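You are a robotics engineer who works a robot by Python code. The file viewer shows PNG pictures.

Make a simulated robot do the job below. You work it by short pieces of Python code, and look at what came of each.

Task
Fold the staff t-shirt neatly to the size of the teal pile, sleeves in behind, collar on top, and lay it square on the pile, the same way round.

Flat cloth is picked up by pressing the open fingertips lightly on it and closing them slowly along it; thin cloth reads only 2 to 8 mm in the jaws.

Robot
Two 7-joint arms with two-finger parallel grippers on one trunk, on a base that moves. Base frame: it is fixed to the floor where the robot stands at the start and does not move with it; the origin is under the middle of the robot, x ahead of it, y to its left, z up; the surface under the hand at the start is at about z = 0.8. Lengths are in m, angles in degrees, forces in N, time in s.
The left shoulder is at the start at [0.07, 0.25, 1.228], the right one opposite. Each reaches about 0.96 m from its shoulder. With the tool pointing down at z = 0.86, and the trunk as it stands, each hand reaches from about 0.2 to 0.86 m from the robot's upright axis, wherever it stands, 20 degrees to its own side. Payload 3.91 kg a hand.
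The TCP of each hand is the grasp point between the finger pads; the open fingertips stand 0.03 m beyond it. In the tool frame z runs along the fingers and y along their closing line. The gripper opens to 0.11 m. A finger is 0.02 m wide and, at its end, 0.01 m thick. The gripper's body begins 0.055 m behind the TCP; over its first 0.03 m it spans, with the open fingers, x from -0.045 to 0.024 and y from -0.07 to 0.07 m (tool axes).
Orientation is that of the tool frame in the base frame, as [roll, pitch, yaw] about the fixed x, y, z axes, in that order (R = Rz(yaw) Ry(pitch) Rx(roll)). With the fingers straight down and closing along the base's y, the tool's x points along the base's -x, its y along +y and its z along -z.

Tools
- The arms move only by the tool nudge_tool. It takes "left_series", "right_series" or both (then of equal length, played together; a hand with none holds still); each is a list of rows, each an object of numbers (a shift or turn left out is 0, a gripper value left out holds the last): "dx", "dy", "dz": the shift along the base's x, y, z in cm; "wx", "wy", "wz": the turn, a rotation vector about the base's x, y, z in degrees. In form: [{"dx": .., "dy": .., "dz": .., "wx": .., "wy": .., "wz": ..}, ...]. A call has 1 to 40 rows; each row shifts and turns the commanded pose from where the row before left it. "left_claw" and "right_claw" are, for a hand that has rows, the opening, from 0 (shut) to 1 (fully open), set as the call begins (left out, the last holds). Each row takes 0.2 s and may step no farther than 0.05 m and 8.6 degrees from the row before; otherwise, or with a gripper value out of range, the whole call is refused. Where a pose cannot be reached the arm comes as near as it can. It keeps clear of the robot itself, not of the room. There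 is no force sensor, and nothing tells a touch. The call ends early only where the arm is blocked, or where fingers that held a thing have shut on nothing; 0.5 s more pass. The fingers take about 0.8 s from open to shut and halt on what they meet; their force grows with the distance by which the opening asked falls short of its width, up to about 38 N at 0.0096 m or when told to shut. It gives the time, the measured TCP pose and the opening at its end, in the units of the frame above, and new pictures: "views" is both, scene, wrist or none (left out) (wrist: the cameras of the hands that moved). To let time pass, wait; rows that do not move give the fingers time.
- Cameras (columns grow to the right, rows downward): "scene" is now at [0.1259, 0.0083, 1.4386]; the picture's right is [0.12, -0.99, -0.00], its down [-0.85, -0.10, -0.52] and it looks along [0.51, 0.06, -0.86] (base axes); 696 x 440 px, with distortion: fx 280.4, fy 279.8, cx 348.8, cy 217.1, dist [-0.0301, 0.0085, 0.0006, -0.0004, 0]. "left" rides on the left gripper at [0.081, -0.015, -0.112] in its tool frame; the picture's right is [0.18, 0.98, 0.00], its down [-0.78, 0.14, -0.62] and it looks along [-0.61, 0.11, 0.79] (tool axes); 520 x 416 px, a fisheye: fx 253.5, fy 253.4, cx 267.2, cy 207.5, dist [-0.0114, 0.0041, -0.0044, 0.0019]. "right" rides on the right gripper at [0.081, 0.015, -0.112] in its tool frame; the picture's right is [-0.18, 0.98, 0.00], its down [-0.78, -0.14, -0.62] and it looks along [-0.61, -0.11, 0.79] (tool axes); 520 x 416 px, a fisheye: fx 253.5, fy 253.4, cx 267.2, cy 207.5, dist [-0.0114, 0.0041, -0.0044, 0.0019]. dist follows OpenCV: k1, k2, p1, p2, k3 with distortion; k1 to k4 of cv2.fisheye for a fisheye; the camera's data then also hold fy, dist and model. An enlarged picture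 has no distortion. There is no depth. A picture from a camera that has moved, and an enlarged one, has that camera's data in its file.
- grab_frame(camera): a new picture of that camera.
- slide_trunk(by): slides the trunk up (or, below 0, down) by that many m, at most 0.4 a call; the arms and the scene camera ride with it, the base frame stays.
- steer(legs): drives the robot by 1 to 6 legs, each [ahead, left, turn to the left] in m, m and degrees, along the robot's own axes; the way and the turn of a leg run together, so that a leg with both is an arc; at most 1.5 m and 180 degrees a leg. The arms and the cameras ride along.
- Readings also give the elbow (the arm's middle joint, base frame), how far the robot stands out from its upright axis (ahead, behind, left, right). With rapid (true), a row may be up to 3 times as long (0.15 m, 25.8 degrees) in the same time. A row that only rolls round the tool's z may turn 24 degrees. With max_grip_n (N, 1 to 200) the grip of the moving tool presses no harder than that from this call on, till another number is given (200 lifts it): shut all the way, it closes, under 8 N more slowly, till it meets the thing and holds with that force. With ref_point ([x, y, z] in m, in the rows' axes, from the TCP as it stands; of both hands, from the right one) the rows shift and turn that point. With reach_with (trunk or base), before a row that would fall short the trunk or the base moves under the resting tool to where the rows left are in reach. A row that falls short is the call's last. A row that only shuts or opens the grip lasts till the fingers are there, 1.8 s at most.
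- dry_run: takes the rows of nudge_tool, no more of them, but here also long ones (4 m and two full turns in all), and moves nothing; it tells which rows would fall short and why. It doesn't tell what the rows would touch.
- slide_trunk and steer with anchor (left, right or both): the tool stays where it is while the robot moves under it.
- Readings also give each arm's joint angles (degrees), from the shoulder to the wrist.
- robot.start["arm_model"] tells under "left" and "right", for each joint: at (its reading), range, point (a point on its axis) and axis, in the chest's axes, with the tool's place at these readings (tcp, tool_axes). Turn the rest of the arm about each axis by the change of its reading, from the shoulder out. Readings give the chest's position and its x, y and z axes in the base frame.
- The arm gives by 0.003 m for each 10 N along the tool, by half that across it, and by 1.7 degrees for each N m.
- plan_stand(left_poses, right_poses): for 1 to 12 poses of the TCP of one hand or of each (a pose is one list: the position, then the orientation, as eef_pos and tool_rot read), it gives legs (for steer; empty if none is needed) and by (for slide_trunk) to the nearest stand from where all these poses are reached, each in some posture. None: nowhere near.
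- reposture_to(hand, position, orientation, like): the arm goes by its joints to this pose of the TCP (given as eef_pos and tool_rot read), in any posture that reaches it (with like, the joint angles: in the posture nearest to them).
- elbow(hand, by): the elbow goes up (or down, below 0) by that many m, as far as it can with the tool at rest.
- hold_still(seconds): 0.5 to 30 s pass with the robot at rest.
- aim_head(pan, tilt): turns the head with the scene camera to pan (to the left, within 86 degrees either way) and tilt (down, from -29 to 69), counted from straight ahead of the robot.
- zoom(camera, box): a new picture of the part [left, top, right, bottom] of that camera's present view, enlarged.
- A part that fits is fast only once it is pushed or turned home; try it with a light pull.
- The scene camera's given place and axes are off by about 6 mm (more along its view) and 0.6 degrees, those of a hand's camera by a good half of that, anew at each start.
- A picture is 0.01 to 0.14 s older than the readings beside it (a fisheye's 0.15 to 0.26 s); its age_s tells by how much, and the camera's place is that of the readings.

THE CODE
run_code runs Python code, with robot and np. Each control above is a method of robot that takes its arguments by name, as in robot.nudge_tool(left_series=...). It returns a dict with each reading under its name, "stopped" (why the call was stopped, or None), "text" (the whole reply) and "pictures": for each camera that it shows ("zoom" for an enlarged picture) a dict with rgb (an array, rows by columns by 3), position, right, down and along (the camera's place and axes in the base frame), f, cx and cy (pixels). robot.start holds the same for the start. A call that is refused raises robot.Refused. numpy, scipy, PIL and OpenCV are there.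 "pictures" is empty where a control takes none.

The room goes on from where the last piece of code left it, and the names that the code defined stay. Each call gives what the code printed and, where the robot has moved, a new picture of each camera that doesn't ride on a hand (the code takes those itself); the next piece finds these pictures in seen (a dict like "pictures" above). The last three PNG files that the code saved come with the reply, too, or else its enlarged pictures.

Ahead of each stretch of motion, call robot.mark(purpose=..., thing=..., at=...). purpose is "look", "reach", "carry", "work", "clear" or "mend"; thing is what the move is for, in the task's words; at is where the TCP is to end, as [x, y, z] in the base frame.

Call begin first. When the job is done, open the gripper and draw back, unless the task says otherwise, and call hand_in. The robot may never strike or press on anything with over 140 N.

Request:
begin()

```text
The code runs in /workdir/runs/start0.
time: 0.0
left_eef_pos: [0.6081, 0.2724, 1.0696]
left_tool_rot: [179.7, -0.1, -179.5]
left_finger_gap: 0.11
left_joint angles: [65.0, 41.2, -48.9, 98.1, 73.0, -115.4, 46.7]
left_elbow: [0.357, 0.5022, 1.109]
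right_eef_pos: [0.4265, -0.2633, 1.1216]
right_tool_rot: [179.8, 0.0, -180.0]
right_finger_gap: 0.11
right_joint angles: [99.8, 62.9, -85.6, 130.1, -78.3, 96.8, -111.9]
right_elbow: [0.2671, -0.5971, 1.2639]
trunk travel left (down, up): [-0.663, 0.277]
robot x, y, heading: [0.0021, -0.0, 0.1]
stands out: [0.66, 0.29, 0.59, 0.66]
chest position: [0.0045, -0.0002, 1.228]
chest axes: [[1.0, 0.0, -0.0036], [0.0, 1.0, 0.0002], [0.0036, -0.0002, 1.0]]
head pan, tilt: [7.0, 58.7]
at 0 s; pictures: scene
```

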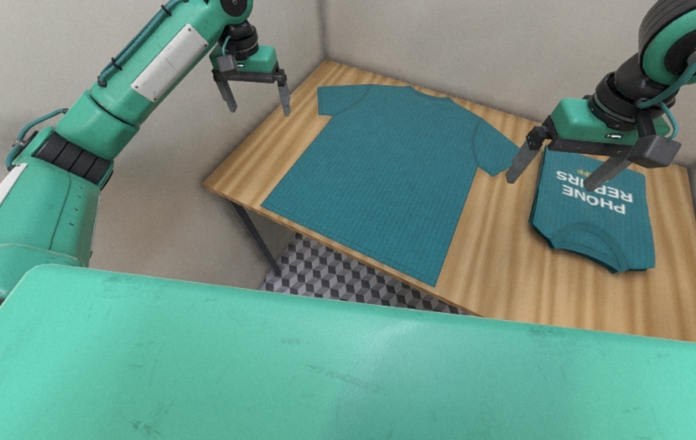

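```python
from PIL import Image
print(robot.start.keys())
for k,v in robot.start.items():
    if k not in('pictures',): print(k, v)
p=robot.start['pictures']['scene']
print({k:v for k,v in p.items() if k!='rgb'})
Image.fromarray(p['rgb']).resize((1392,880),Image.LANCZOS).save('s.png')
for c in('left','right'):
    r=robot.grab_frame(camera=c)
    q=r['pictures'][c]
    print({k:v for k,v in q.items() if k!='rgb'})
    Image.fromarray(q['rgb']).resize((1040,832),Image.LANCZOS).save(c+'.png')
```

```text
dict_keys(['stopped', 'text', 'time', 'left_eef_pos', 'left_tool_rot', 'left_finger_gap', 'left_joint angles', 'left_elbow', 'right_eef_pos', 'right_tool_rot', 'right_finger_gap', 'right_joint angles', 'right_elbow', 'trunk travel left (down, up)', 'robot x, y, heading', 'stands out', 'chest position', 'chest axes', 'head pan, tilt', 'pictures', 'arm_model'])
stopped None
text time: 0.0
left_eef_pos: [0.6081, 0.2724, 1.0696]
left_tool_rot: [179.7, -0.1, -179.5]
left_finger_gap: 0.11
left_joint angles: [65.0, 41.2, -48.9, 98.1, 73.0, -115.4, 46.7]
left_elbow: [0.357, 0.5022, 1.109]
right_eef_pos: [0.4265, -0.2633, 1.1216]
right_tool_rot: [179.8, 0.0, -180.0]
right_finger_gap: 0.11
right_joint angles: [99.8, 62.9, -85.6, 130.1, -78.3, 96.8, -111.9]
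right_elbow: [0.2671, -0.5971, 1.2639]
trunk travel left (down, up): [-0.663, 0.277]
robot x, y, heading: [0.0021, -0.0, 0.1]
stands out: [0.66, 0.29, 0.59, 0.66]
chest position: [0.0045, -0.0002, 1.228]
chest axes: [[1.0, 0.0, -0.0036], [0.0, 1.0, 0.0002], [0.0036, -0.0002, 1.0]]
head pan, tilt: [7.0, 58.7]
time 0.0
left_eef_pos [0.6081, 0.2724, 1.0696]
left_tool_rot [179.7, -0.1, -179.5]
left_finger_gap 0.11
left_joint angles [65.0, 41.2, -48.9, 98.1, 73.0, -115.4, 46.7]
left_elbow [0.357, 0.5022, 1.109]
right_eef_pos [0.4265, -0.2633, 1.1216]
right_tool_rot [179.8, 0.0, -180.0]
right_finger_gap 0.11
right_joint angles [99.8, 62.9, -85.6, 130.1, -78.3, 96.8, -111.9]
right_elbow [0.2671, -0.5971, 1.2639]
trunk travel left (down, up) [-0.663, 0.277]
robot x, y, heading [0.0021, -0.0, 0.1]
stands out [0.66, 0.29, 0.59, 0.66]
chest position [0.0045, -0.0002, 1.228]
chest axes [[1.0, 0.0, -0.0036], [0.0, 1.0, 0.0002], [0.0036, -0.0002, 1.0]]
head pan, tilt [7.0, 58.7]
arm_model {'left': {'at': [65.01, 41.24, -48.88, 98.14, 73.0, -115.37, 46.72], 'range': [[-66.0, 170.0], [-23.0, 147.0], [-147.0, 147.0], [2.0, 144.0], [-164.0, 164.0], [-115.0, 115.0], [-172.0, 172.0]], 'point': [[0.0655, 0.1747, 0.0005], [0.0655, 0.2503, 0.0005], [0.1475, 0.3294, -0.0373], [0.3532, 0.5026, -0.1178], [0.4424, 0.4366, -0.0721], [0.599, 0.2721, 0.0361], [0.5994, 0.2723, -0.0189]], 'axis': [[0.0, -1.0, 0.0002], [0.4191, 0.0002, 0.9079], [-0.6827, -0.6591, 0.3153], [0.0779, -0.4948, -0.8655], [-0.6225, 0.654, -0.4299], [-0.722, -0.6919, -0.0072], [-0.0063, -0.0039, 1.0]], 'slides': [False, False, False, False, False, False, False], 'tcp': [0.6002, 0.2728, -0.1539], 'tool_axes': [[-0.9999, -0.0087, -0.0063], [-0.0088, 1.0, 0.0039], [0.0063, 0.0039, -1.0]]}, 'right': {'at': [99.75, 62.86, -85.6, 130.09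, -78.26, 96.77, -111.92], 'range': [[-66.0, 170.0], [-23.0, 147.0], [-147.0, 147.0], [2.0, 144.0], [-164.0, 164.0], [-115.0, 115.0], [-172.0, 172.0]], 'point': [[0.0655, -0.1741, 0.0006], [0.0655, -0.2497, 0.0006], [0.1194, -0.3565, 0.0101], [0.2625, -0.5966, 0.0369], [0.3241, -0.4953, 0.0557], [0.417, -0.2635, 0.0869], [0.4174, -0.2633, 0.0319]], 'axis': [[0.0, -1.0, 0.0002], [0.173, -0.0002, -0.9849], [0.4493, -0.8899, 0.0791], [-0.2397, -0.0347, 0.9702], [0.369, 0.9211, 0.1241], [-0.928, 0.3726, -0.0061], [0.0081, 0.0036, -1.0]], 'slides': [False, False, False, False, False, False, False], 'tcp': [0.4185, -0.2628, -0.1031], 'tool_axes': [[-1.0, -0.0008, -0.0081], [-0.0008, 1.0, 0.0036], [0.0081, 0.0036, -1.0]]}}
{'position': array([0.1259, 0.0083, 1.4386]), 'right': array([ 1.213e-01, -9.926e-01, -7.000e-04]), 'down': array([-0.8501, -0.1035, -0.5164]), 'along': array([ 0.5125,  0.0632, -0.8563]), 'f': 280.4, 'cx': 348.8, 'cy': 217.1, 'fy': 279.8, 'dist': array([-0.0301,  0.0085,  0.0006, -0.0004,  0.    ]), 'model': 'radial', 'age_s': 0.125}
{'position': array([0.5276, 0.2564, 1.1818]), 'right': array([-0.1864,  0.9824,  0.0046]), 'down': array([0.7758, 0.1444, 0.6143]), 'along': array([ 0.6028,  0.1181, -0.7891]), 'f': 253.5, 'cx': 267.2, 'cy': 207.5, 'fy': 253.4, 'dist': array([-0.0114,  0.0041, -0.0044,  0.0019]), 'model': 'fisheye', 'age_s': 0.179}
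{'position': array([ 0.3453, -0.2497,  1.233 ]), 'right': array([0.1774, 0.9841, 0.0038]), 'down': array([ 0.776 , -0.1424,  0.6144]), 'along': array([ 0.6052, -0.1061, -0.789 ]), 'f': 253.5, 'cx': 267.2, 'cy': 207.5, 'fy': 253.4, 'dist': array([-0.0114,  0.0041, -0.0044,  0.0019]), 'model': 'fisheye', 'age_s': 0.186}
at 0 s; pictures: s.png, left.png, right.png
```

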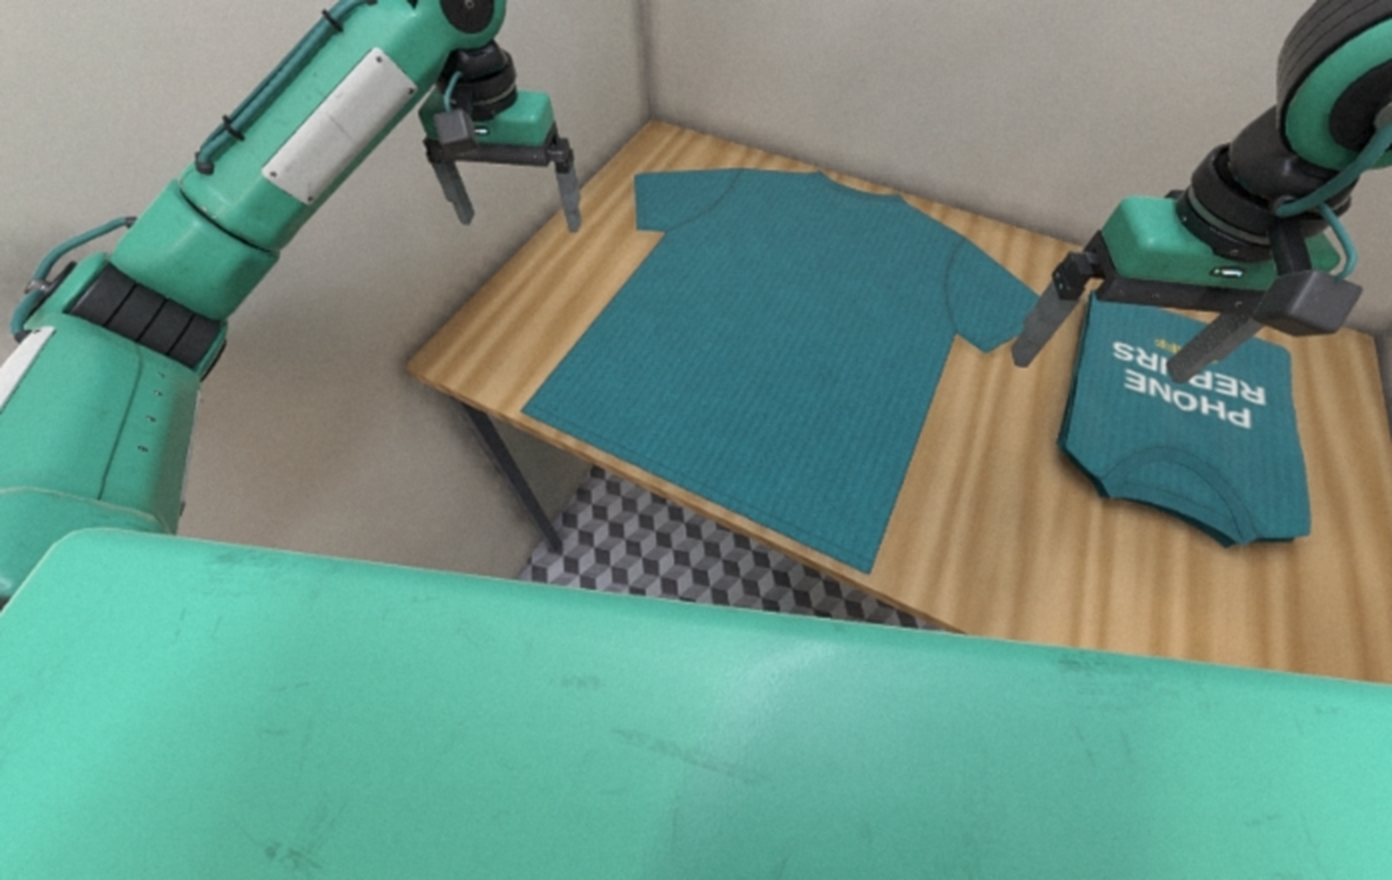

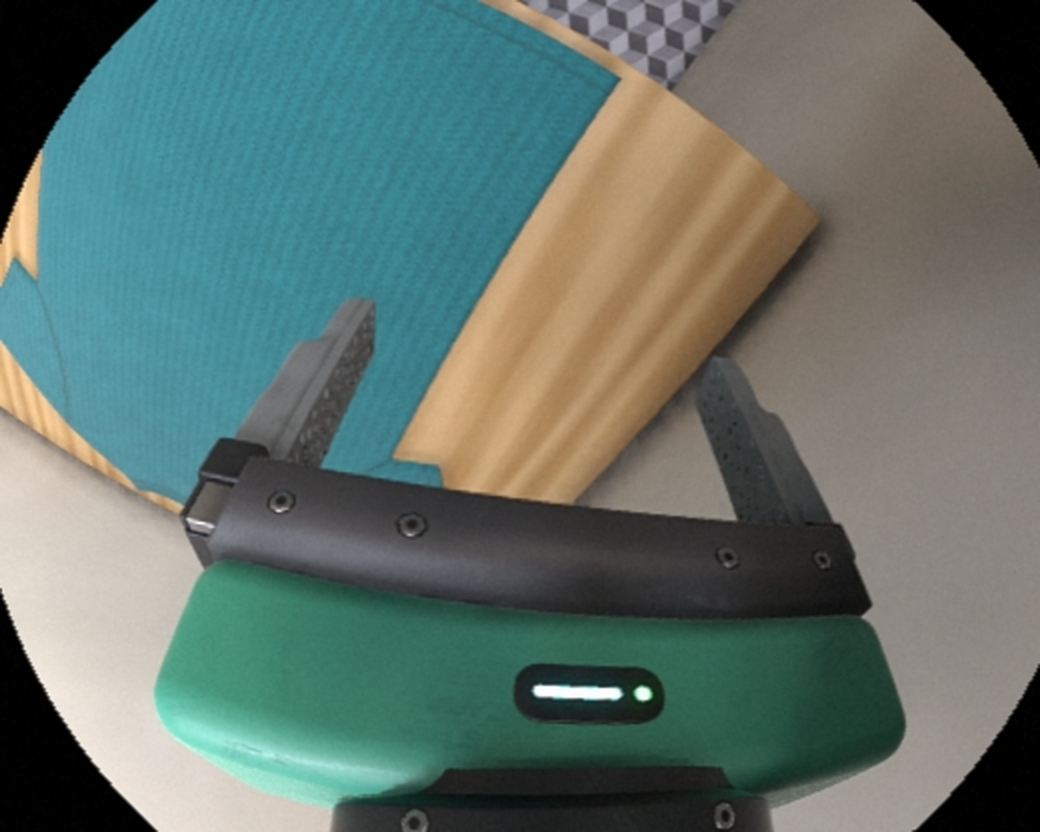

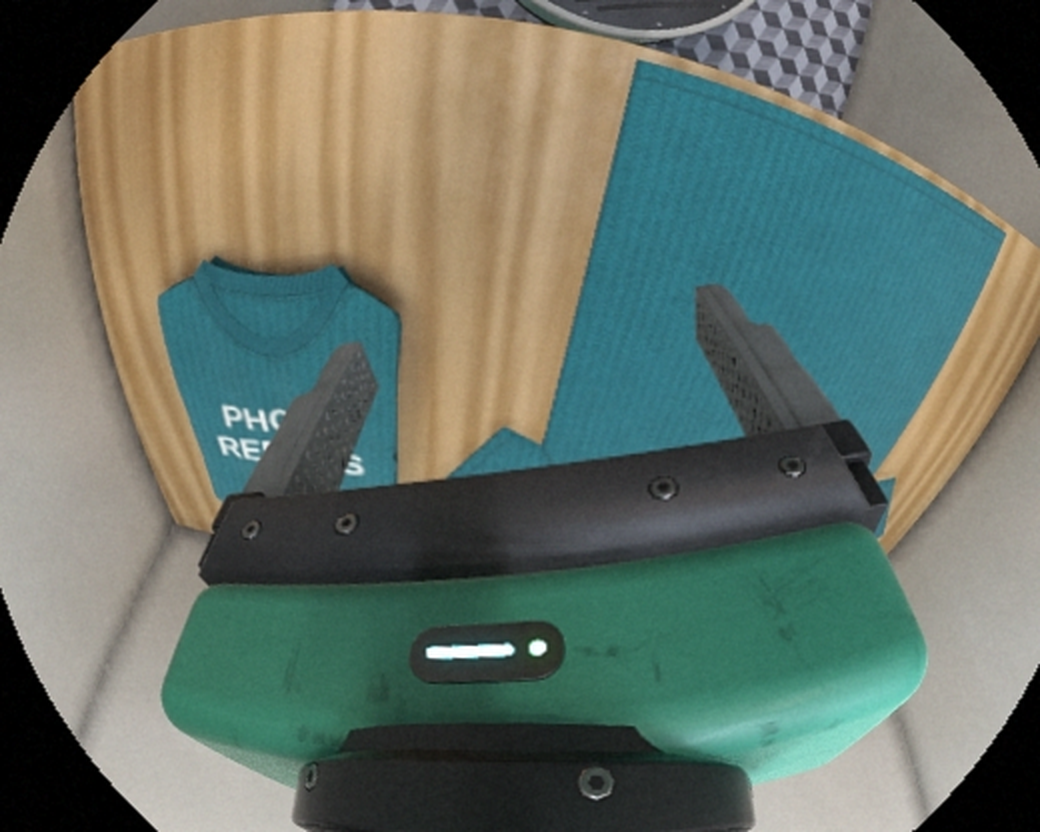

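```python
import cv2
from PIL import Image, ImageDraw
def proj(p,P):
    P=np.asarray(P,float); d=P-np.array(p['position'])
    x=d@np.array(p['right']); y=d@np.array(p['down']); z=d@np.array(p['along'])
    fx=p['f']; fy=p.get('fy',fx); m=p.get('model',None); k=p.get('dist',None)
    if m=='fisheye':
        r=np.hypot(x,y); th=np.arctan2(r,z)
        td=th*(1+k[0]*th**2+k[1]*th**4+k[2]*th**6+k[3]*th**8)
        s=td/np.maximum(r,1e-9); u=x*s; v=y*s
        bad=th>1.3
    else:
        a=x/z;b=y/z; bad=z<=0.01
        if k is not None and m is not None:
            r2=a*a+b*b; c=1+k[0]*r2+k[1]*r2*r2+k[4]*r2**3
            u=a*c+2*k[2]*a*b+k[3]*(r2+2*a*a); v=b*c+k[2]*(r2+2*b*b)+2*k[3]*a*b
            bad=bad|(r2>3)
        else: u,v=a,b
    U=fx*u+p['cx']; V=fy*v+p['cy']
    return np.stack([np.where(bad,-1e4,U),np.where(bad,-1e4,V)],-1)
def ray(p,u,v):
    fx=p['f']; fy=p.get('fy',fx); m=p.get('model',None); k=p.get('dist',None)
    K=np.array([[fx,0,p['cx']],[0,fy,p['cy']],[0,0,1.]])
    pt=np.array([[[u,v]]],float)
    if m=='fisheye': a,b=cv2.fisheye.undistortPoints(pt,K,np.array(k,float))[0,0]
    elif m is not None and k is not None: a,b=cv2.undistortPoints(pt,K,np.array(k,float))[0,0]
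    else: a,b=(u-p['cx'])/fx,(v-p['cy'])/fy
    d=a*np.array(p['right'])+b*np.array(p['down'])+np.array(p['along'])
    return np.array(p['position']),d/np.linalg.norm(d)
def unp(p,u,v,z=0.8):
    o,d=ray(p,u,v); return o+d*(z-o[2])/d[2]
def tri(obs):
    A=np.zeros((3,3));b=np.zeros(3)
    rs=[ray(*o) for o in obs]
    for o,d in rs:
        M=np.eye(3)-np.outer(d,d);A+=M;b+=M@o
    X=np.linalg.solve(A,b)
    return X,[np.linalg.norm(np.cross(X-o,d)) for o,d in rs]
def ortho(p,z=0.8,xr=(0.2,1.3),yr=(-0.9,0.7),res=0.00125,grid=0.1,name=None):
    xs=np.arange(xr[1],xr[0],-res); ys=np.arange(yr[1],yr[0],-res)
    X,Y=np.meshgrid(xs,ys,indexing='ij')
    uv=proj(p,np.stack([X,Y,np.full_like(X,z)],-1)).astype(np.float32)
    im=cv2.remap(p['rgb'],uv[...,0],uv[...,1],cv2.INTER_CUBIC)
    I=Image.fromarray(im); D=ImageDraw.Draw(I,'RGBA')
    if grid:
        for x in np.arange(np.ceil(xr[0]/grid)*grid,xr[1],grid):
            r=(xr[1]-x)/res; D.line([(0,r),(I.width,r)],fill=(255,255,0,70)); D.text((2,r),'%.2f'%x,fill=(255,0,0,255))
        for y in np.arange(np.ceil(yr[0]/grid)*grid,yr[1],grid):
            c=(yr[1]-y)/res; D.line([(c,0),(c,I.height)],fill=(255,255,0,70)); D.text((c,2),'%.2f'%y,fill=(255,0,0,255))
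    if name: I.save(name)
    return I
S0=robot.start['pictures']['scene']
L0=robot.grab_frame(camera='left')['pictures']['left']
R0=robot.grab_frame(camera='right')['pictures']['right']
print('hemL',tri([(S0,523/2,410/2),(L0,621/2,79/2),(R0,1006/2,234/2)]))
print('hemR',tri([(S0,871/2,573/2),(R0,637/2,59/2)]))
print('tabcorner',tri([(S0,407/2,368/2),(L0,821/2,218/2)]))
print('pitR',tri([(S0,954/2,335/2),(R0,543/2,444/2),(L0,37/2,279/2)]))
print('pitL',tri([(S0,665/2,232/2),(L0,393/2,459/2)]))
print('pile collar L',tri([(S0,1107/2,487/2),(R0,338/2,266/2)]))
print('pile sh R',tri([(S0,1310/2,533/2),(R0,158/2,298/2)]))
ortho(S0,name='o1.png');ortho(L0,name='o2.png');ortho(R0,name='o3.png')
```

```text
hemL (array([0.51555523, 0.30938566, 0.7919891 ]), [np.float64(0.010893694419835532), np.float64(0.010186989770553365), np.float64(0.0035779105923161463)])
hemR (array([ 0.33904735, -0.16473516,  0.81351685]), [np.float64(0.0019452637750631476), np.float64(0.0019452637750631213)])
tabcorner (array([0.56817985, 0.4955837 , 0.80484564]), [np.float64(0.010918612095069335), np.float64(0.010918612095069388)])
pitR (array([ 0.73690291, -0.3093006 ,  0.78532679]), [np.float64(0.004031244736620921), np.float64(0.0033036644117844685), np.float64(0.0010424242494384466)])
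pitL (array([0.94432254, 0.1690045 , 0.76298352]), [np.float64(0.002584203011610066), np.float64(0.0025842030116101328)])
pile collar L (array([ 0.45040387, -0.42153186,  0.87132105]), [np.float64(0.0031794693819899625), np.float64(0.003179469381989973)])
pile sh R (array([ 0.42297852, -0.62861118,  0.86771283]), [np.float64(0.003294680137249595), np.float64(0.0032946801372493438)])
at 0 s; pictures: o1.png, o2.png, o3.png
```

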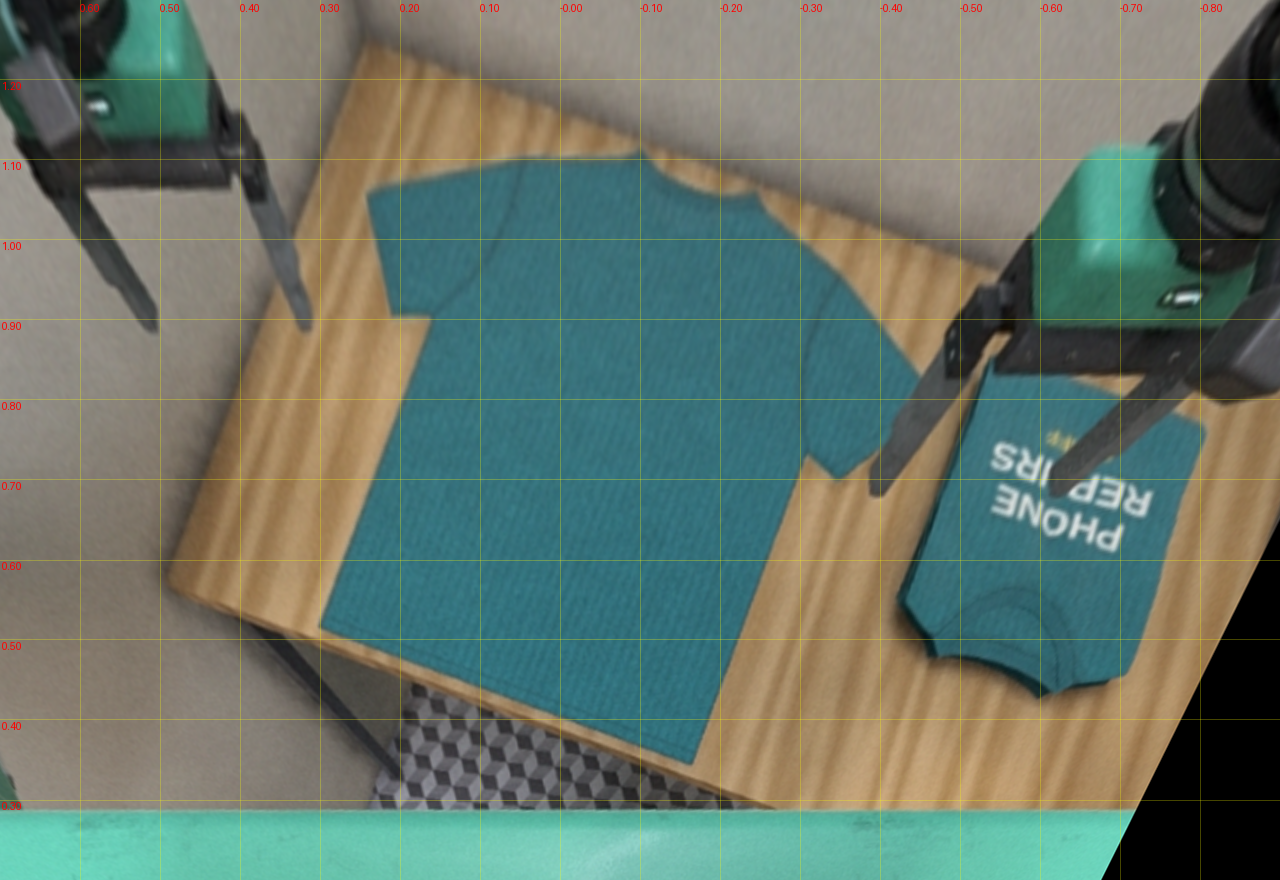

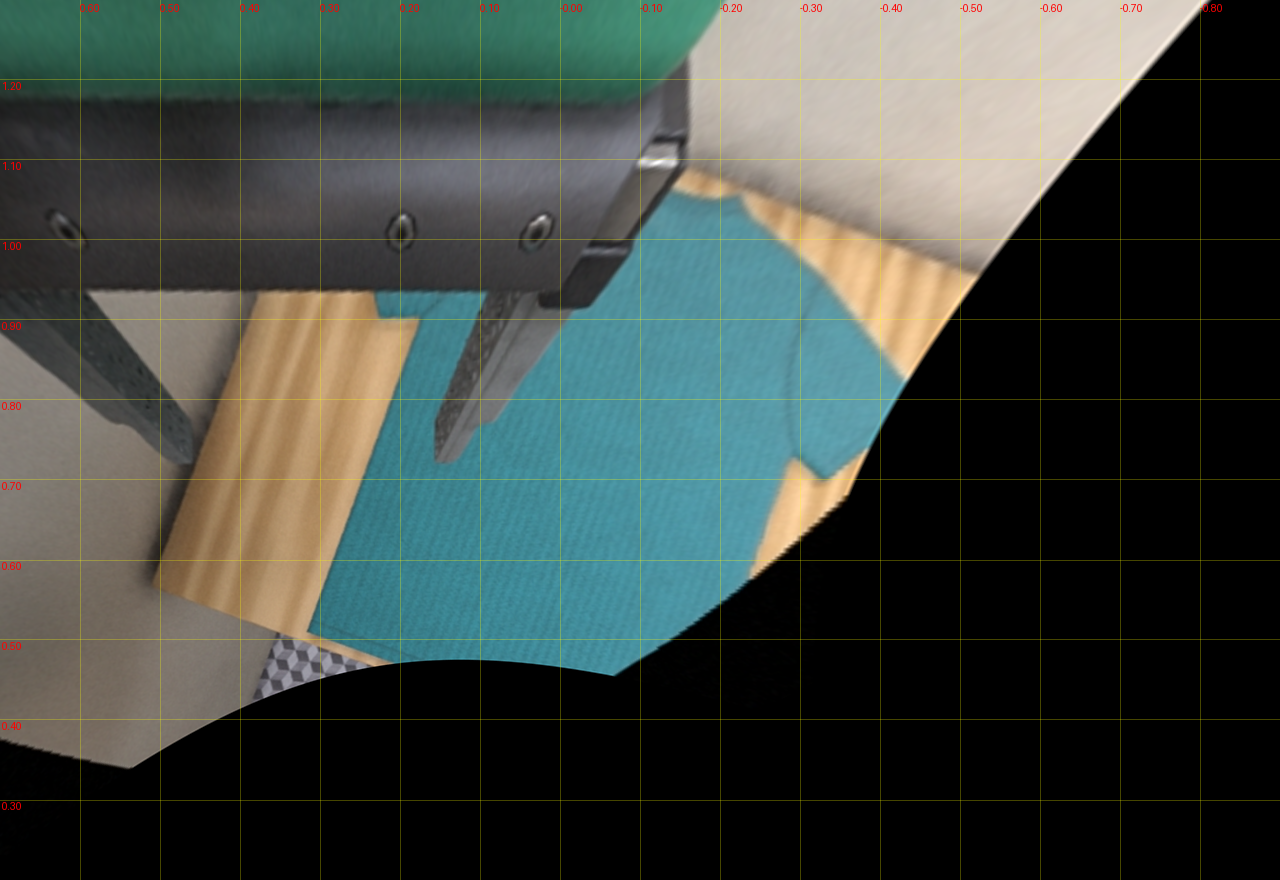

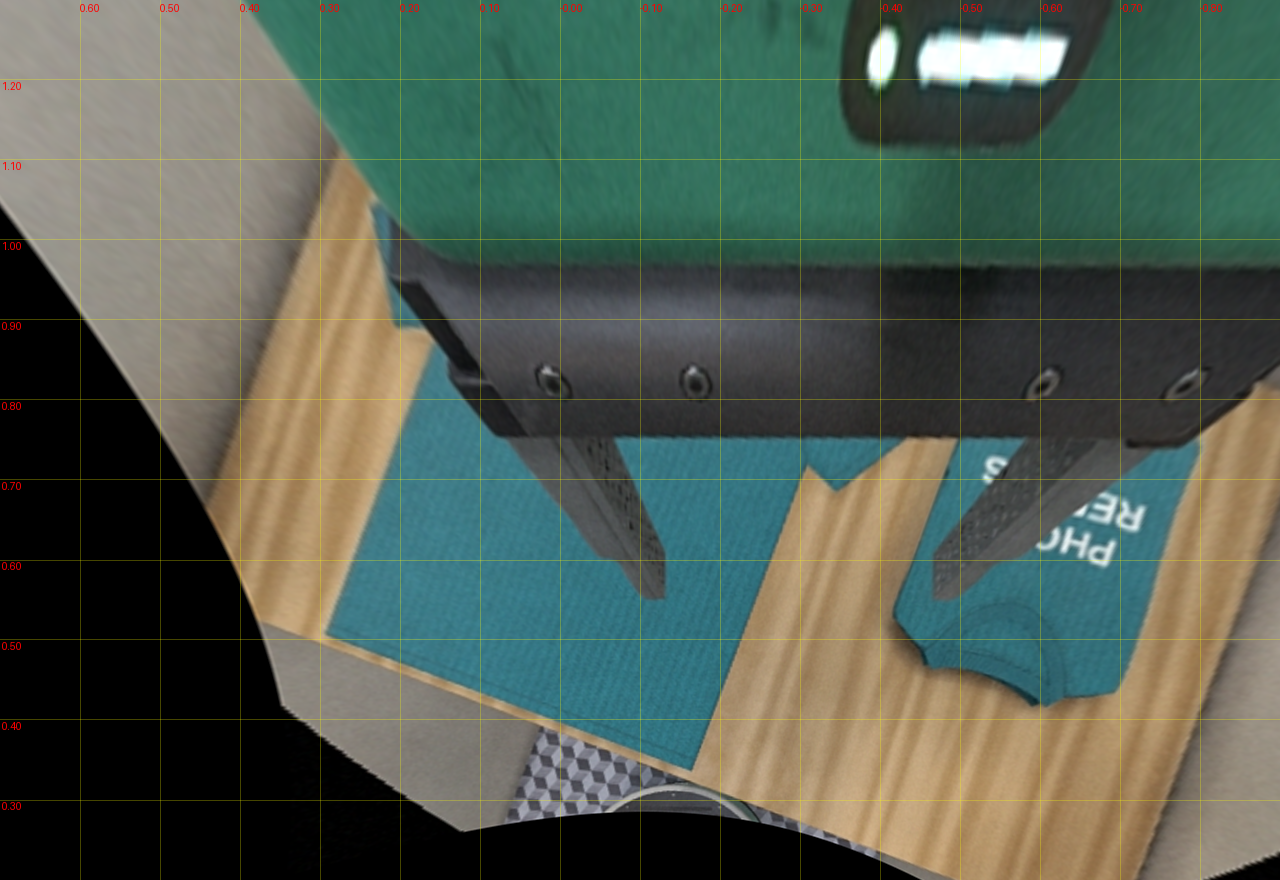

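```python
A=np.radians(-20.1)
eu=np.array([np.cos(A),np.sin(A),0]); ev=np.array([-np.sin(A),np.cos(A),0]); ez=np.array([0,0,1.])
def T(P): P=np.asarray(P,float); return np.stack([P@eu,P@ev,P[...,2]],-1)
def B(u,v,z): return u*eu+v*ev+z*ez
np.set_printoptions(precision=4,suppress=True,linewidth=160)
for nm,p,uv,z in [('wall floor L',S0,(598,468),0),('wall floor L2',S0,(520,578),0),('wall floor L(l)',L0,(735,0),0),('wall floor L(l)2',L0,(668,88),0),
   ('tab NL',S0,(407,368),.8),('tab FL',S0,(655,120),.8),('tab FR',S0,(1378,335),.8),('tab FR r',R0,(175,523),.8),('tab NR r',R0,(76,85),.8),('tab near',S0,(960,630),.8),
   ('leg',S0,(558,550),0),('wallfloor r',R0,(868,10),0),('wallfloor r',R0,(843,115),0),('wallfloor rr',R0,(333,5),0)]:
    print(nm,T(unp(p,uv[0]/2,uv[1]/2,z)))
z1=robot.zoom(camera='scene',box=[500,120,696,290])['pictures']['zoom']
Image.fromarray(z1['rgb']).save('z1.png');print(z1['rgb'].shape)
z2=robot.zoom(camera='scene',box=[300,40,540,190])['pictures']['zoom']
Image.fromarray(z2['rgb']).save('z2.png')
z3=robot.zoom(camera='right',box=[150,0,450,120])['pictures']['zoom']
Image.fromarray(z3['rgb']).save('z3.png')
print(T(robot.start['left_elbow']),T(robot.start['right_elbow']))
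```

```text
wall floor L [0.6546 0.6512 0.    ]
wall floor L2 [0.2871 0.6592 0.    ]
wall floor L(l) [-0.0342  0.6829  0.    ]
wall floor L(l)2 [0.2508 0.6812 0.    ]
tab NL [0.3671 0.6515 0.8   ]
tab FL [1.0871 0.6455 0.8   ]
tab FR [ 1.0931 -0.6229  0.8   ]
tab FR r [ 1.0722 -0.6149  0.8   ]
tab NR r [ 0.3935 -0.6012  0.8   ]
tab near [ 0.3645 -0.1473  0.8   ]
leg [0.3959 0.614  0.    ]
wallfloor r [-0.0674  0.6627  0.    ]
wallfloor r [0.2552 0.6693 0.    ]
wallfloor rr [ 0.2507 -0.611   0.    ]
(441, 696, 3)
[0.1627 0.5943 1.109 ] [ 0.456  -0.4689  1.2639]
at 0 s; pictures: z1.png, z2.png, z3.png
```

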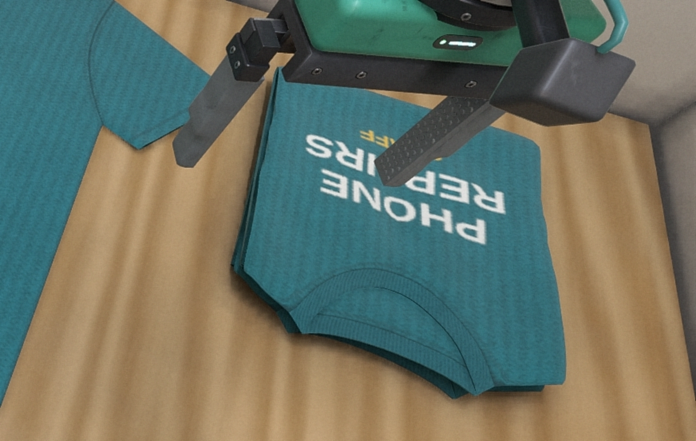

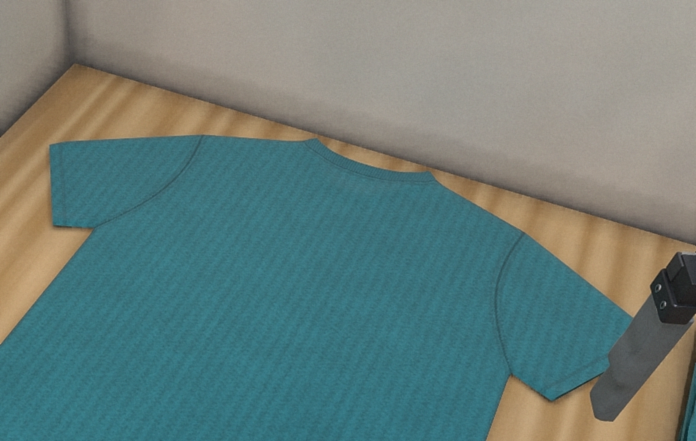

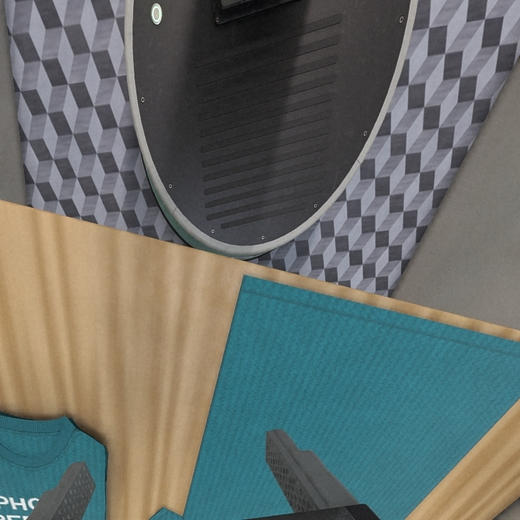

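```python
def zoomsave(cam,box,name):
    z=robot.zoom(camera=cam,box=box)['pictures']['zoom']; Image.fromarray(z['rgb']).save(name); return z
za=zoomsave('scene',[370,230,480,300],'z1.png')
zb=zoomsave('scene',[450,125,560,195],'z2.png')
zc=zoomsave('right',[60,100,220,228],'z3.png')
```

```text
at 0 s; pictures: z1.png, z2.png, z3.png
```

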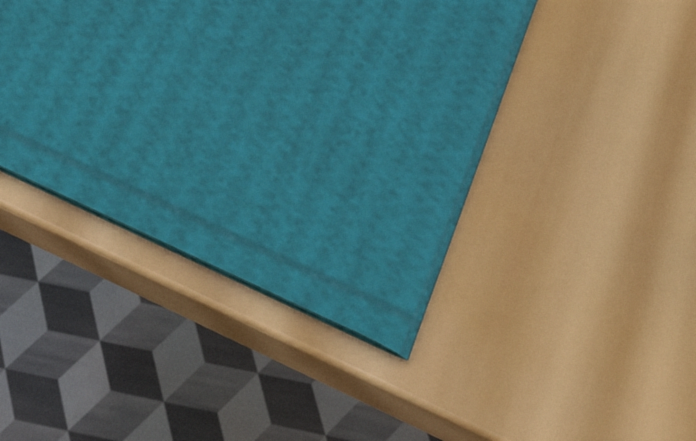

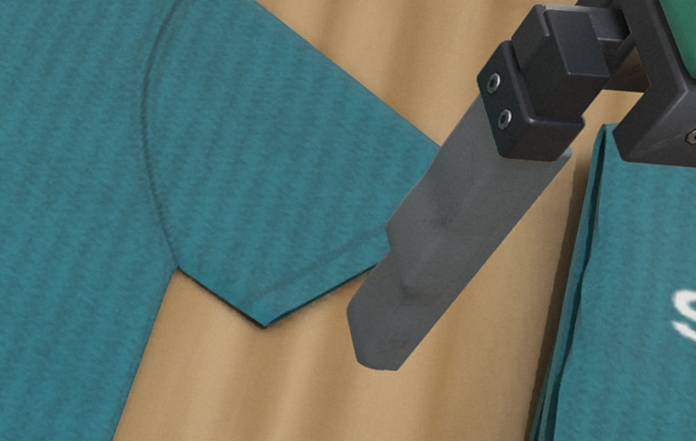

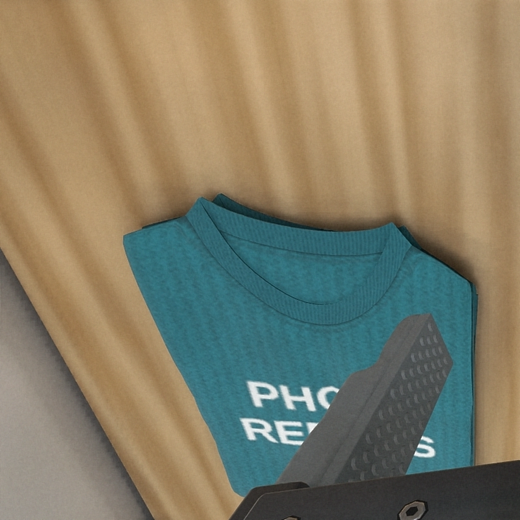

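```python
from scipy.spatial.transform import Rotation as Rot
pts={'hemL':(S0,523/2,410/2),'hemR':(za,409,358),'pitR':(zb,178,267),'cuffR_lo':(zb,265,327),'cuffL_hi':(z2,50,145),'cuffL_lo':(z2,52,226),'pitL':(z2,94,228),
 'seamL':(z2,203,135),'colL':(z2,317,139),'colR':(z2,431,172),'seamR':(z2,524,233),'neck':(z2,370,168),'slR':(zb,440,147)}
for k,o in pts.items(): print(k,T(unp(*o,z=0.802)))
print('right cam');
for k,o in {'hemR':(R0,637/2,59/2),'hemL':(R0,1006/2,234/2),'pitR':(R0,543/2,444/2),'cuffR_lo':(R0,504/2,427/2)}.items(): print(k,T(unp(*o,z=0.802)))
print('left cam');
for k,o in {'hemL':(L0,621/2,79/2),'pitL':(L0,393/2,459/2),'pitR':(L0,37/2,279/2)}.items(): print(k,T(unp(*o,z=0.802)))
for nm,a,b in [('shR',(z1,566,383),(zc,123,236)),('colR',(z1,477,396),(zc,200,197)),('colL',(z1,300,333),(zc,393,223)),('shL',(z1,245,272),(zc,471,283)),('P',(z1,485,222),(zc,248,381))]:
    X,e=tri([a,b]);print(nm,T(X),np.round(e,4))
for z in(0.83,0.85):
  print(z)
  for k,o in {'shR':(z1,566,383),'colR':(z1,477,396),'colL':(z1,300,333),'shL':(z1,245,272),'FL':(z1,280,70),'FR':(z1,540,143)}.items(): print(k,T(unp(*o,z=z)))
r=robot.dry_run(left_series=[{'dx':20,'dy':-10,'dz':-20}]);print(r['text'])
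r=robot.dry_run(left_series=[{'dx':40,'dy':-10,'dz':-20}]);print(r['text'], r.keys())
```

```text
hemL [0.3831 0.456  0.802 ]
hemR [ 0.3789 -0.0376  0.802 ]
pitR [ 0.79   -0.0401  0.802 ]
cuffR_lo [ 0.7715 -0.0857  0.802 ]
cuffL_hi [0.906  0.5869 0.802 ]
cuffL_lo [0.7711 0.5049 0.802 ]
pitL [0.7908 0.4584 0.802 ]
seamL [1.0156 0.4189 0.802 ]
colL [1.0754 0.2827 0.802 ]
colR [1.0765 0.1305 0.802 ]
seamR [ 1.0149 -0.0007  0.802 ]
neck [1.0492 0.2016 0.802 ]
slR [ 0.9306 -0.1395  0.802 ]
right cam
hemR [ 0.373  -0.0378  0.802 ]
hemL [0.3764 0.4502 0.802 ]
pitR [ 0.7797 -0.0399  0.802 ]
cuffR_lo [ 0.7626 -0.0867  0.802 ]
left cam
hemL [0.3717 0.4738 0.802 ]
pitL [0.7862 0.4775 0.802 ]
pitR [ 0.7811 -0.0164  0.802 ]
shR [ 0.6135 -0.4487  0.8636] [0.0035 0.0035]
colR [ 0.581  -0.3958  0.8462] [0.0024 0.0024]
colL [ 0.5786 -0.2575  0.842 ] [0.0008 0.0008]
shL [ 0.6119 -0.1967  0.8551] [0.0006 0.0006]
P [ 0.617  -0.2891  0.9982] [0.0001 0.0001]
0.83
shR [ 0.6449 -0.4828  0.83  ]
colR [ 0.5945 -0.4111  0.83  ]
colL [ 0.5881 -0.2628  0.83  ]
shL [ 0.6337 -0.2069  0.83  ]
FL [ 0.9425 -0.203   0.83  ]
FR [ 0.9548 -0.4741  0.83  ]
0.85
shR [ 0.6275 -0.4653  0.85  ]
colR [ 0.5787 -0.3959  0.85  ]
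colL [ 0.5726 -0.2525  0.85  ]
shL [ 0.6166 -0.1984  0.85  ]
FL [ 0.9153 -0.1946  0.85  ]
FR [ 0.9273 -0.4569  0.85  ]
every row is in reach
left hand would fall short: row 1 (row 1: the arm is stretched; short by 0.196 m and 0.0 degrees; no clear posture reaches the last pose from here; it does with the base 0.3 m ahead and 0.0 to the left; with reach_with the robot looks for a place from which the rows are in reach) dict_keys(['stopped', 'text', 'left hand would fall short', 'pictures'])
at 0 s; pictures: scene
```

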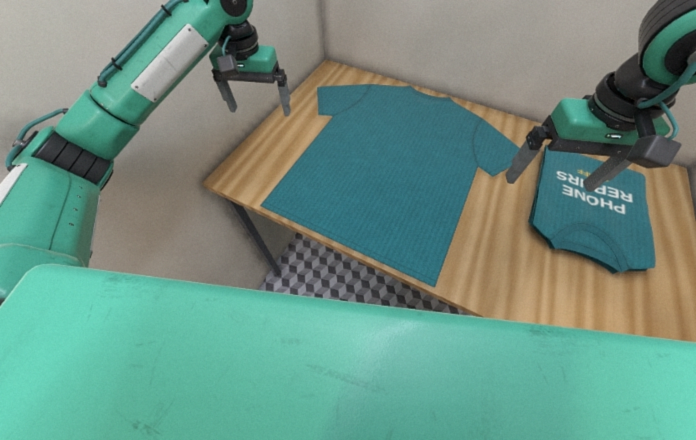

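```python
from scipy.optimize import least_squares
AM=robot.start['arm_model']
def fk(h,q):
    m=AM[h]; R=np.eye(3); t=np.zeros(3); P=[]
    for i in range(7):
        p=np.array(m['point'][i]); a=np.array(m['axis'][i]); a=a/np.linalg.norm(a)
        P.append(R@p+t)
        Ri=Rot.from_rotvec(a*np.radians(q[i]-m['at'][i])).as_matrix()
        t=R@(p-Ri@p)+t; R=R@Ri
    return R@np.array(m['tcp'])+t, R@np.array(m['tool_axes']).T, np.array(P)
for h in('left','right'):
    print(fk(h,AM[h]['at'])[0], fk(h,[0,0,0,2,0,0,0])[2], fk(h,[0,0,0,2,0,0,0])[:2])
# base rim
rim=[(125,40),(133,130),(165,215),(240,258),(320,215),(375,135),(410,50)]
for z in(0.2,0.25,0.3,0.35):
    Q=np.array([unp(z3,u,v,z) for u,v in rim])
    f=least_squares(lambda c:np.hypot(Q[:,0]-c[0],Q[:,1]-c[1])-c[2],[0,0,.3])
    print(z,f.x,unp(z3,215,24,z),unp(z3,305,0,z))
# chest front edge
for z in (1.28,1.31,1.34): print(z,unp(S0,45,265,z),unp(S0,350,303,z),unp(S0,690,341,z))
```

```text
[ 0.6002  0.2728 -0.1539] [[ 0.0655  0.1747  0.0005]
 [ 0.0655  0.2503  0.0005]
 [ 0.066   0.2502 -0.1195]
 [ 0.0871  0.2502 -0.3995]
 [ 0.0717  0.2501 -0.5185]
 [ 0.0815  0.25   -0.7699]
 [ 0.0836  0.25   -0.8248]] (array([ 0.0888,  0.25  , -0.9597]), array([[-0.9992, -0.0002,  0.0386],
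       [-0.0001,  1.    , -0.0003],
       [-0.0385, -0.0002, -0.9993]]))
[ 0.4185 -0.2628 -0.1031] [[ 0.0655 -0.1741  0.0006]
 [ 0.0655 -0.2497  0.0006]
 [ 0.0659 -0.2497 -0.1194]
 [ 0.0871 -0.2498 -0.3994]
 [ 0.0717 -0.2498 -0.5184]
 [ 0.0815 -0.2499 -0.7699]
 [ 0.0836 -0.2499 -0.8249]] (array([ 0.0888, -0.2499, -0.9598]), array([[-0.9993,  0.    ,  0.0386],
       [ 0.    ,  1.    , -0.0002],
       [-0.0386, -0.0002, -0.9993]]))
0.2 [-0.013   0.007   0.3048] [-0.0816 -0.0913  0.2   ] [-0.0749  0.0896  0.2   ]
0.25 [ 0.0044 -0.0054  0.2901] [-0.0609 -0.099   0.25  ] [-0.0546  0.0731  0.25  ]
0.3 [ 0.0217 -0.0178  0.2753] [-0.0402 -0.1067  0.3   ] [-0.0342  0.0567  0.3   ]
0.35 [ 0.0391 -0.0303  0.2606] [-0.0196 -0.1143  0.35  ] [-0.0139  0.0403  0.35  ]
1.28 [0.1644 0.2005 1.28  ] [0.1652 0.0125 1.28  ] [ 0.1663 -0.1698  1.28  ]
1.31 [0.1571 0.1641 1.31  ] [0.1578 0.0117 1.31  ] [ 0.1587 -0.1361  1.31  ]
1.34 [0.1498 0.1278 1.34  ] [0.1503 0.0109 1.34  ] [ 0.151  -0.1024  1.34  ]
at 0 s; pictures: none, as the robot has not moved
```

```python
import itertools,time
def Rt(lean=0,tilt=0,yaw=0):
    # tool axes in table frame; lean: fingers point forward(+u); tilt: fingers point to +v; yaw about z first
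    R0_=np.diag([-1.,1,-1])
    return (Rot.from_euler('x',tilt,degrees=True)*Rot.from_euler('z',yaw,degrees=True)*Rot.from_euler('y',-lean,degrees=True)).as_matrix()@R0_
SW=np.radians(np.arange(-180,180,10.))
def arm_opts(h,stand,tip,R):
    u0,v0,psi,dz=stand; s=1 if h=='left' else -1
    c,sn=np.cos(np.radians(psi)),np.sin(np.radians(psi)); Rb=np.array([[c,-sn,0],[sn,c,0],[0,0,1]]); o=np.array([u0,v0,1.228+dz])
    W=Rb.T@(np.array(tip)-R[:,2]*0.22-o); zt=Rb.T@R[:,2]; S=np.array([0.0655,s*0.25,0])
    d=W-S; D=np.linalg.norm(d)
    if D>0.755 or D<0.27: return None
    n=d/D; a=(0.16-0.371**2+D*D)/(2*D); r=np.sqrt(0.16-a*a)
    e1=np.cross([0,0,1],n)*s; e1/=np.linalg.norm(e1); e2=np.cross(n,e1)*s
    E=S+a*n+r*(np.cos(SW)[:,None]*e1+np.sin(SW)[:,None]*e2)
    ua=(E-S)/0.4; fa=(W-E)/0.371
    j2=np.degrees(np.arcsin(np.clip(ua[:,1]*s,-1,1))); j1=np.degrees(np.arctan2(ua[:,0],-ua[:,2]))
    j6=np.degrees(np.arccos(np.clip(fa@zt,-1,1)))
    ok=(j2>-17)&(j6<108)&(j1>-60)&(j1<165)&(np.degrees(SW)>-100)&(np.degrees(SW)<60)
    t=np.linspace(0,1,6)[:,None,None]
    pts=np.concatenate([S+(E-S)*(0.4+0.6*t),E+(W-E)*t,np.broadcast_to(W+zt*0.13*t,(6,len(SW),3))])
    lo=np.array([-0.15,-0.17,-0.14]);hi=np.array([0.16,0.17,0.09])
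    dd=np.linalg.norm(np.maximum(np.maximum(lo-pts,pts-hi),0),axis=-1).min(0)
    ok&=dd>0.07
    Pw=pts@Rb.T+o; Ew=E@Rb.T+o
    ok&=(Ew[:,1]<0.57)&(Ew[:,1]>-0.54)&(Ew[:,2]>0.93)
    if not ok.any(): return None
    return dict(ok=ok,P=Pw,D=D,Emax=Ew[:,1].max(),Emin=Ew[:,1].min())
def evalfold(stand,wps):
    sc=[];Dm=0;Em=0;En=0
    for (tl,Rl),(tr,Rr) in wps:
        a=arm_opts('left',stand,tl,Rl); 
        if a is None: return None
        b=arm_opts('right',stand,tr,Rr)
        if b is None: return None
        Pa=a['P'][:,a['ok']];Pb=b['P'][:,b['ok']]
        dist=np.linalg.norm(Pa[:,None,:,None]-Pb[None,:,None,:],axis=-1).min((0,1))
        n=(dist>0.14)
        if not n.any(): return None
        sc.append(min(n.any(1).sum(),n.any(0).sum())); Dm=max(Dm,a['D'],b['D']); Em=max(Em,a['Emax']);En=min(En,b['Emin'])
    return min(sc),round(Dm,3),round(Em,3),round(En,3)
VC=0.209
def foldwps(side,farhand,lean,tiltf,tiltn):
    s=side; vf=VC+s*0.133; out=[]
    for ph,k in((0,0),(90,0.5),(180,1)):
        c,sn=np.cos(np.radians(ph)),np.sin(np.radians(ph))
        far=((0.895,vf+s*0.215*c,0.8+0.16*sn+0.015*k),Rt(lean,s*tiltf*k))
        near=((0.405,vf+s*0.095*c,0.8+0.075*sn+0.015*k),Rt(0,s*tiltn*k))
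        out.append((far,near) if farhand=='left' else (near,far))
    return out
t0=time.time()
for side in(1,-1):
  for fh in('left','right'):
    res=[]
    w=foldwps(side,fh,20,25,25)
    for st in itertools.product((0.0,0.05,0.1,0.15,0.2,0.25),np.arange(-0.25,0.31,0.05),range(-60,76,15),(-0.1,0,0.1)):
        e=evalfold(st,w)
        if e: res.append((e,tuple(np.round(st,2).tolist())))
    res.sort(key=lambda x:(-x[0][0],x[0][1]))
    print(side,fh,len(res),time.time()-t0)
    for r in res[:10]: print('   ',[float(x) for x in r[0]],r[1])
```

```text
1 left 0 0.20731353759765625
1 right 12 0.648202657699585
    [6.0, 0.716, 0.508, -0.288] (0.25, -0.0, 75.0, 0.1)
    [4.0, 0.718, 0.473, -0.321] (0.25, -0.05, 75.0, 0.0)
    [4.0, 0.737, 0.578, -0.322] (0.25, -0.0, 60.0, 0.0)
    [3.0, 0.737, 0.577, -0.321] (0.2, -0.0, 60.0, -0.1)
    [3.0, 0.738, 0.427, -0.331] (0.25, -0.1, 75.0, -0.1)
    [2.0, 0.694, 0.477, -0.328] (0.25, -0.05, 75.0, -0.1)
    [2.0, 0.718, 0.471, -0.32] (0.2, -0.05, 75.0, -0.1)
    [2.0, 0.733, 0.61, -0.292] (0.25, 0.05, 60.0, 0.1)
    [1.0, 0.677, 0.554, -0.268] (0.25, 0.05, 75.0, 0.1)
    [1.0, 0.695, 0.623, -0.311] (0.25, 0.05, 60.0, 0.0)
-1 left 0 1.261875867843628
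-1 right 18 2.4755380153656006
    [9.0, 0.751, 0.412, -0.478] (0.25, -0.15, 60.0, 0.1)
    [8.0, 0.734, 0.308, -0.475] (0.25, -0.2, 75.0, 0.1)
    [6.0, 0.712, 0.455, -0.461] (0.25, -0.1, 60.0, 0.1)
    [6.0, 0.733, 0.382, -0.509] (0.25, -0.2, 60.0, -0.1)
    [5.0, 0.695, 0.355, -0.458] (0.25, -0.15, 75.0, 0.1)
    [5.0, 0.714, 0.426, -0.496] (0.25, -0.15, 60.0, 0.0)
    [5.0, 0.734, 0.534, -0.459] (0.25, -0.05, 45.0, 0.1)
    [5.0, 0.738, 0.417, -0.484] (0.2, -0.15, 60.0, 0.0)
    [5.0, 0.738, 0.273, -0.503] (0.25, -0.25, 75.0, 0.0)
    [4.0, 0.696, 0.322, -0.493] (0.25, -0.2, 75.0, 0.0)
at 0 s; pictures: none, as the robot has not moved
```

```python
def foldwps(side,lean,tiltf,tiltn,yaw0=0,yaw1=0):
    s=side; vf=VC+s*0.133; out=[]
    for ph,k in((0,0),(90,0.5),(180,1)):
        c,sn=np.cos(np.radians(ph)),np.sin(np.radians(ph))
        far=((0.895,vf+s*0.215*c,0.8+0.16*sn+0.015*k),Rt(lean,s*tiltf*k,yaw0+(yaw1-yaw0)*k))
        near=((0.405,vf+s*0.095*c,0.8+0.075*sn+0.015*k),Rt(0,s*tiltn*k))
        out.append((near,far))
    return out
for side,args in[(1,(15,35,35)),(1,(20,35,35,25,0)),(-1,(15,35,35)),(-1,(15,35,35,0,25))]:
    res=[]
    w=foldwps(side,*args)
    for st in itertools.product((0.18,0.21,0.24,0.26),np.arange(-0.2,0.16,0.025),range(40,86,5),(0,0.05,0.1,0.15)):
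        e=evalfold(st,w)
        if e: res.append((e,tuple(np.round(st,3).tolist())))
    res.sort(key=lambda x:(-x[0][0],x[0][1]))
    print(side,args,len(res))
    for r in res[:8]: print('   ',[float(x) for x in r[0]],r[1])
    print('  u0<=0.24')
    for r in [r for r in res if r[1][0]<=0.24][:8]: print('   ',[float(x) for x in r[0]],r[1])
```

```text
1 (15, 35, 35) 108
    [6.0, 0.736, 0.486, -0.314] (0.26, -0.025, 75.0, 0.1)
    [6.0, 0.739, 0.44, -0.314] (0.26, -0.05, 80.0, 0.1)
    [6.0, 0.739, 0.542, -0.288] (0.26, 0.025, 70.0, 0.15)
    [6.0, 0.74, 0.499, -0.289] (0.26, -0.0, 75.0, 0.15)
    [6.0, 0.742, 0.453, -0.29] (0.26, -0.025, 80.0, 0.15)
    [5.0, 0.719, 0.464, -0.305] (0.26, -0.025, 80.0, 0.1)
    [5.0, 0.721, 0.522, -0.277] (0.26, 0.025, 75.0, 0.15)
    [5.0, 0.724, 0.477, -0.278] (0.26, -0.0, 80.0, 0.15)
  u0<=0.24
    [5.0, 0.745, 0.481, -0.309] (0.24, -0.025, 75.0, 0.1)
    [5.0, 0.748, 0.537, -0.282] (0.24, 0.025, 70.0, 0.15)
    [5.0, 0.749, 0.493, -0.284] (0.24, -0.0, 75.0, 0.15)
    [4.0, 0.729, 0.559, -0.27] (0.24, 0.05, 70.0, 0.15)
    [4.0, 0.73, 0.516, -0.272] (0.24, 0.025, 75.0, 0.15)
    [4.0, 0.733, 0.471, -0.273] (0.24, -0.0, 80.0, 0.15)
    [4.0, 0.747, 0.436, -0.309] (0.24, -0.05, 80.0, 0.1)
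    [4.0, 0.751, 0.447, -0.284] (0.24, -0.025, 80.0, 0.15)
1 (20, 35, 35, 25, 0) 202
    [9.0, 0.747, 0.483, -0.33] (0.26, -0.05, 70.0, 0.1)
    [9.0, 0.749, 0.438, -0.331] (0.26, -0.075, 75.0, 0.1)
    [9.0, 0.751, 0.396, -0.332] (0.26, -0.1, 80.0, 0.1)
    [8.0, 0.729, 0.462, -0.324] (0.26, -0.05, 75.0, 0.1)
    [8.0, 0.749, 0.421, -0.347] (0.26, -0.1, 75.0, 0.05)
    [8.0, 0.75, 0.539, -0.307] (0.26, -0.0, 65.0, 0.15)
    [8.0, 0.751, 0.497, -0.309] (0.26, -0.025, 70.0, 0.15)
    [8.0, 0.752, 0.452, -0.31] (0.26, -0.05, 75.0, 0.15)
  u0<=0.24
    [6.0, 0.737, 0.457, -0.319] (0.24, -0.05, 75.0, 0.1)
    [6.0, 0.74, 0.397, -0.338] (0.24, -0.1, 80.0, 0.05)
    [6.0, 0.74, 0.514, -0.294] (0.24, -0.0, 70.0, 0.15)
    [6.0, 0.74, 0.557, -0.292] (0.24, 0.025, 65.0, 0.15)
    [6.0, 0.742, 0.469, -0.295] (0.24, -0.025, 75.0, 0.15)
    [5.0, 0.718, 0.481, -0.31] (0.24, -0.025, 75.0, 0.1)
    [5.0, 0.722, 0.537, -0.284] (0.24, 0.025, 70.0, 0.15)
    [5.0, 0.723, 0.493, -0.285] (0.24, -0.0, 75.0, 0.15)
-1 (15, 35, 35) 163
    [7.0, 0.75, 0.376, -0.465] (0.26, -0.15, 70.0, 0.1)
    [7.0, 0.751, 0.334, -0.466] (0.26, -0.175, 75.0, 0.1)
    [7.0, 0.754, 0.292, -0.466] (0.26, -0.2, 80.0, 0.1)
    [6.0, 0.748, 0.404, -0.482] (0.26, -0.15, 65.0, 0.05)
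    [6.0, 0.749, 0.361, -0.484] (0.26, -0.175, 70.0, 0.05)
    [6.0, 0.749, 0.418, -0.463] (0.26, -0.125, 65.0, 0.1)
    [6.0, 0.749, 0.458, -0.461] (0.26, -0.1, 60.0, 0.1)
    [6.0, 0.75, 0.318, -0.485] (0.26, -0.2, 75.0, 0.05)
  u0<=0.24
    [5.0, 0.739, 0.407, -0.485] (0.24, -0.15, 65.0, 0.0)
    [4.0, 0.739, 0.394, -0.45] (0.24, -0.125, 70.0, 0.1)
    [4.0, 0.739, 0.436, -0.448] (0.24, -0.1, 65.0, 0.1)
    [4.0, 0.739, 0.475, -0.446] (0.24, -0.075, 60.0, 0.1)
    [4.0, 0.74, 0.364, -0.487] (0.24, -0.175, 70.0, 0.0)
    [4.0, 0.741, 0.35, -0.452] (0.24, -0.15, 75.0, 0.1)
    [4.0, 0.742, 0.319, -0.488] (0.24, -0.2, 75.0, 0.0)
    [4.0, 0.745, 0.403, -0.425] (0.24, -0.1, 70.0, 0.15)
-1 (15, 35, 35, 0, 25) 230
    [8.0, 0.749, 0.396, -0.472] (0.26, -0.15, 65.0, 0.1)
    [8.0, 0.749, 0.436, -0.47] (0.26, -0.125, 60.0, 0.1)
    [8.0, 0.75, 0.353, -0.474] (0.26, -0.175, 70.0, 0.1)
    [8.0, 0.752, 0.312, -0.475] (0.26, -0.2, 75.0, 0.1)
    [7.0, 0.731, 0.376, -0.465] (0.26, -0.15, 70.0, 0.1)
    [7.0, 0.732, 0.334, -0.466] (0.26, -0.175, 75.0, 0.1)
    [7.0, 0.734, 0.292, -0.466] (0.26, -0.2, 80.0, 0.1)
    [7.0, 0.749, 0.38, -0.489] (0.26, -0.175, 65.0, 0.05)
  u0<=0.24
    [6.0, 0.74, 0.371, -0.46] (0.24, -0.15, 70.0, 0.1)
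    [6.0, 0.742, 0.384, -0.492] (0.24, -0.175, 65.0, 0.0)
    [5.0, 0.721, 0.407, -0.485] (0.24, -0.15, 65.0, 0.0)
    [5.0, 0.738, 0.401, -0.477] (0.24, -0.15, 65.0, 0.05)
    [5.0, 0.738, 0.442, -0.475] (0.24, -0.125, 60.0, 0.05)
    [5.0, 0.739, 0.358, -0.479] (0.24, -0.175, 70.0, 0.05)
    [5.0, 0.739, 0.414, -0.458] (0.24, -0.125, 65.0, 0.1)
    [5.0, 0.739, 0.454, -0.456] (0.24, -0.1, 60.0, 0.1)
at 0 s; pictures: none, as the robot has not moved
```

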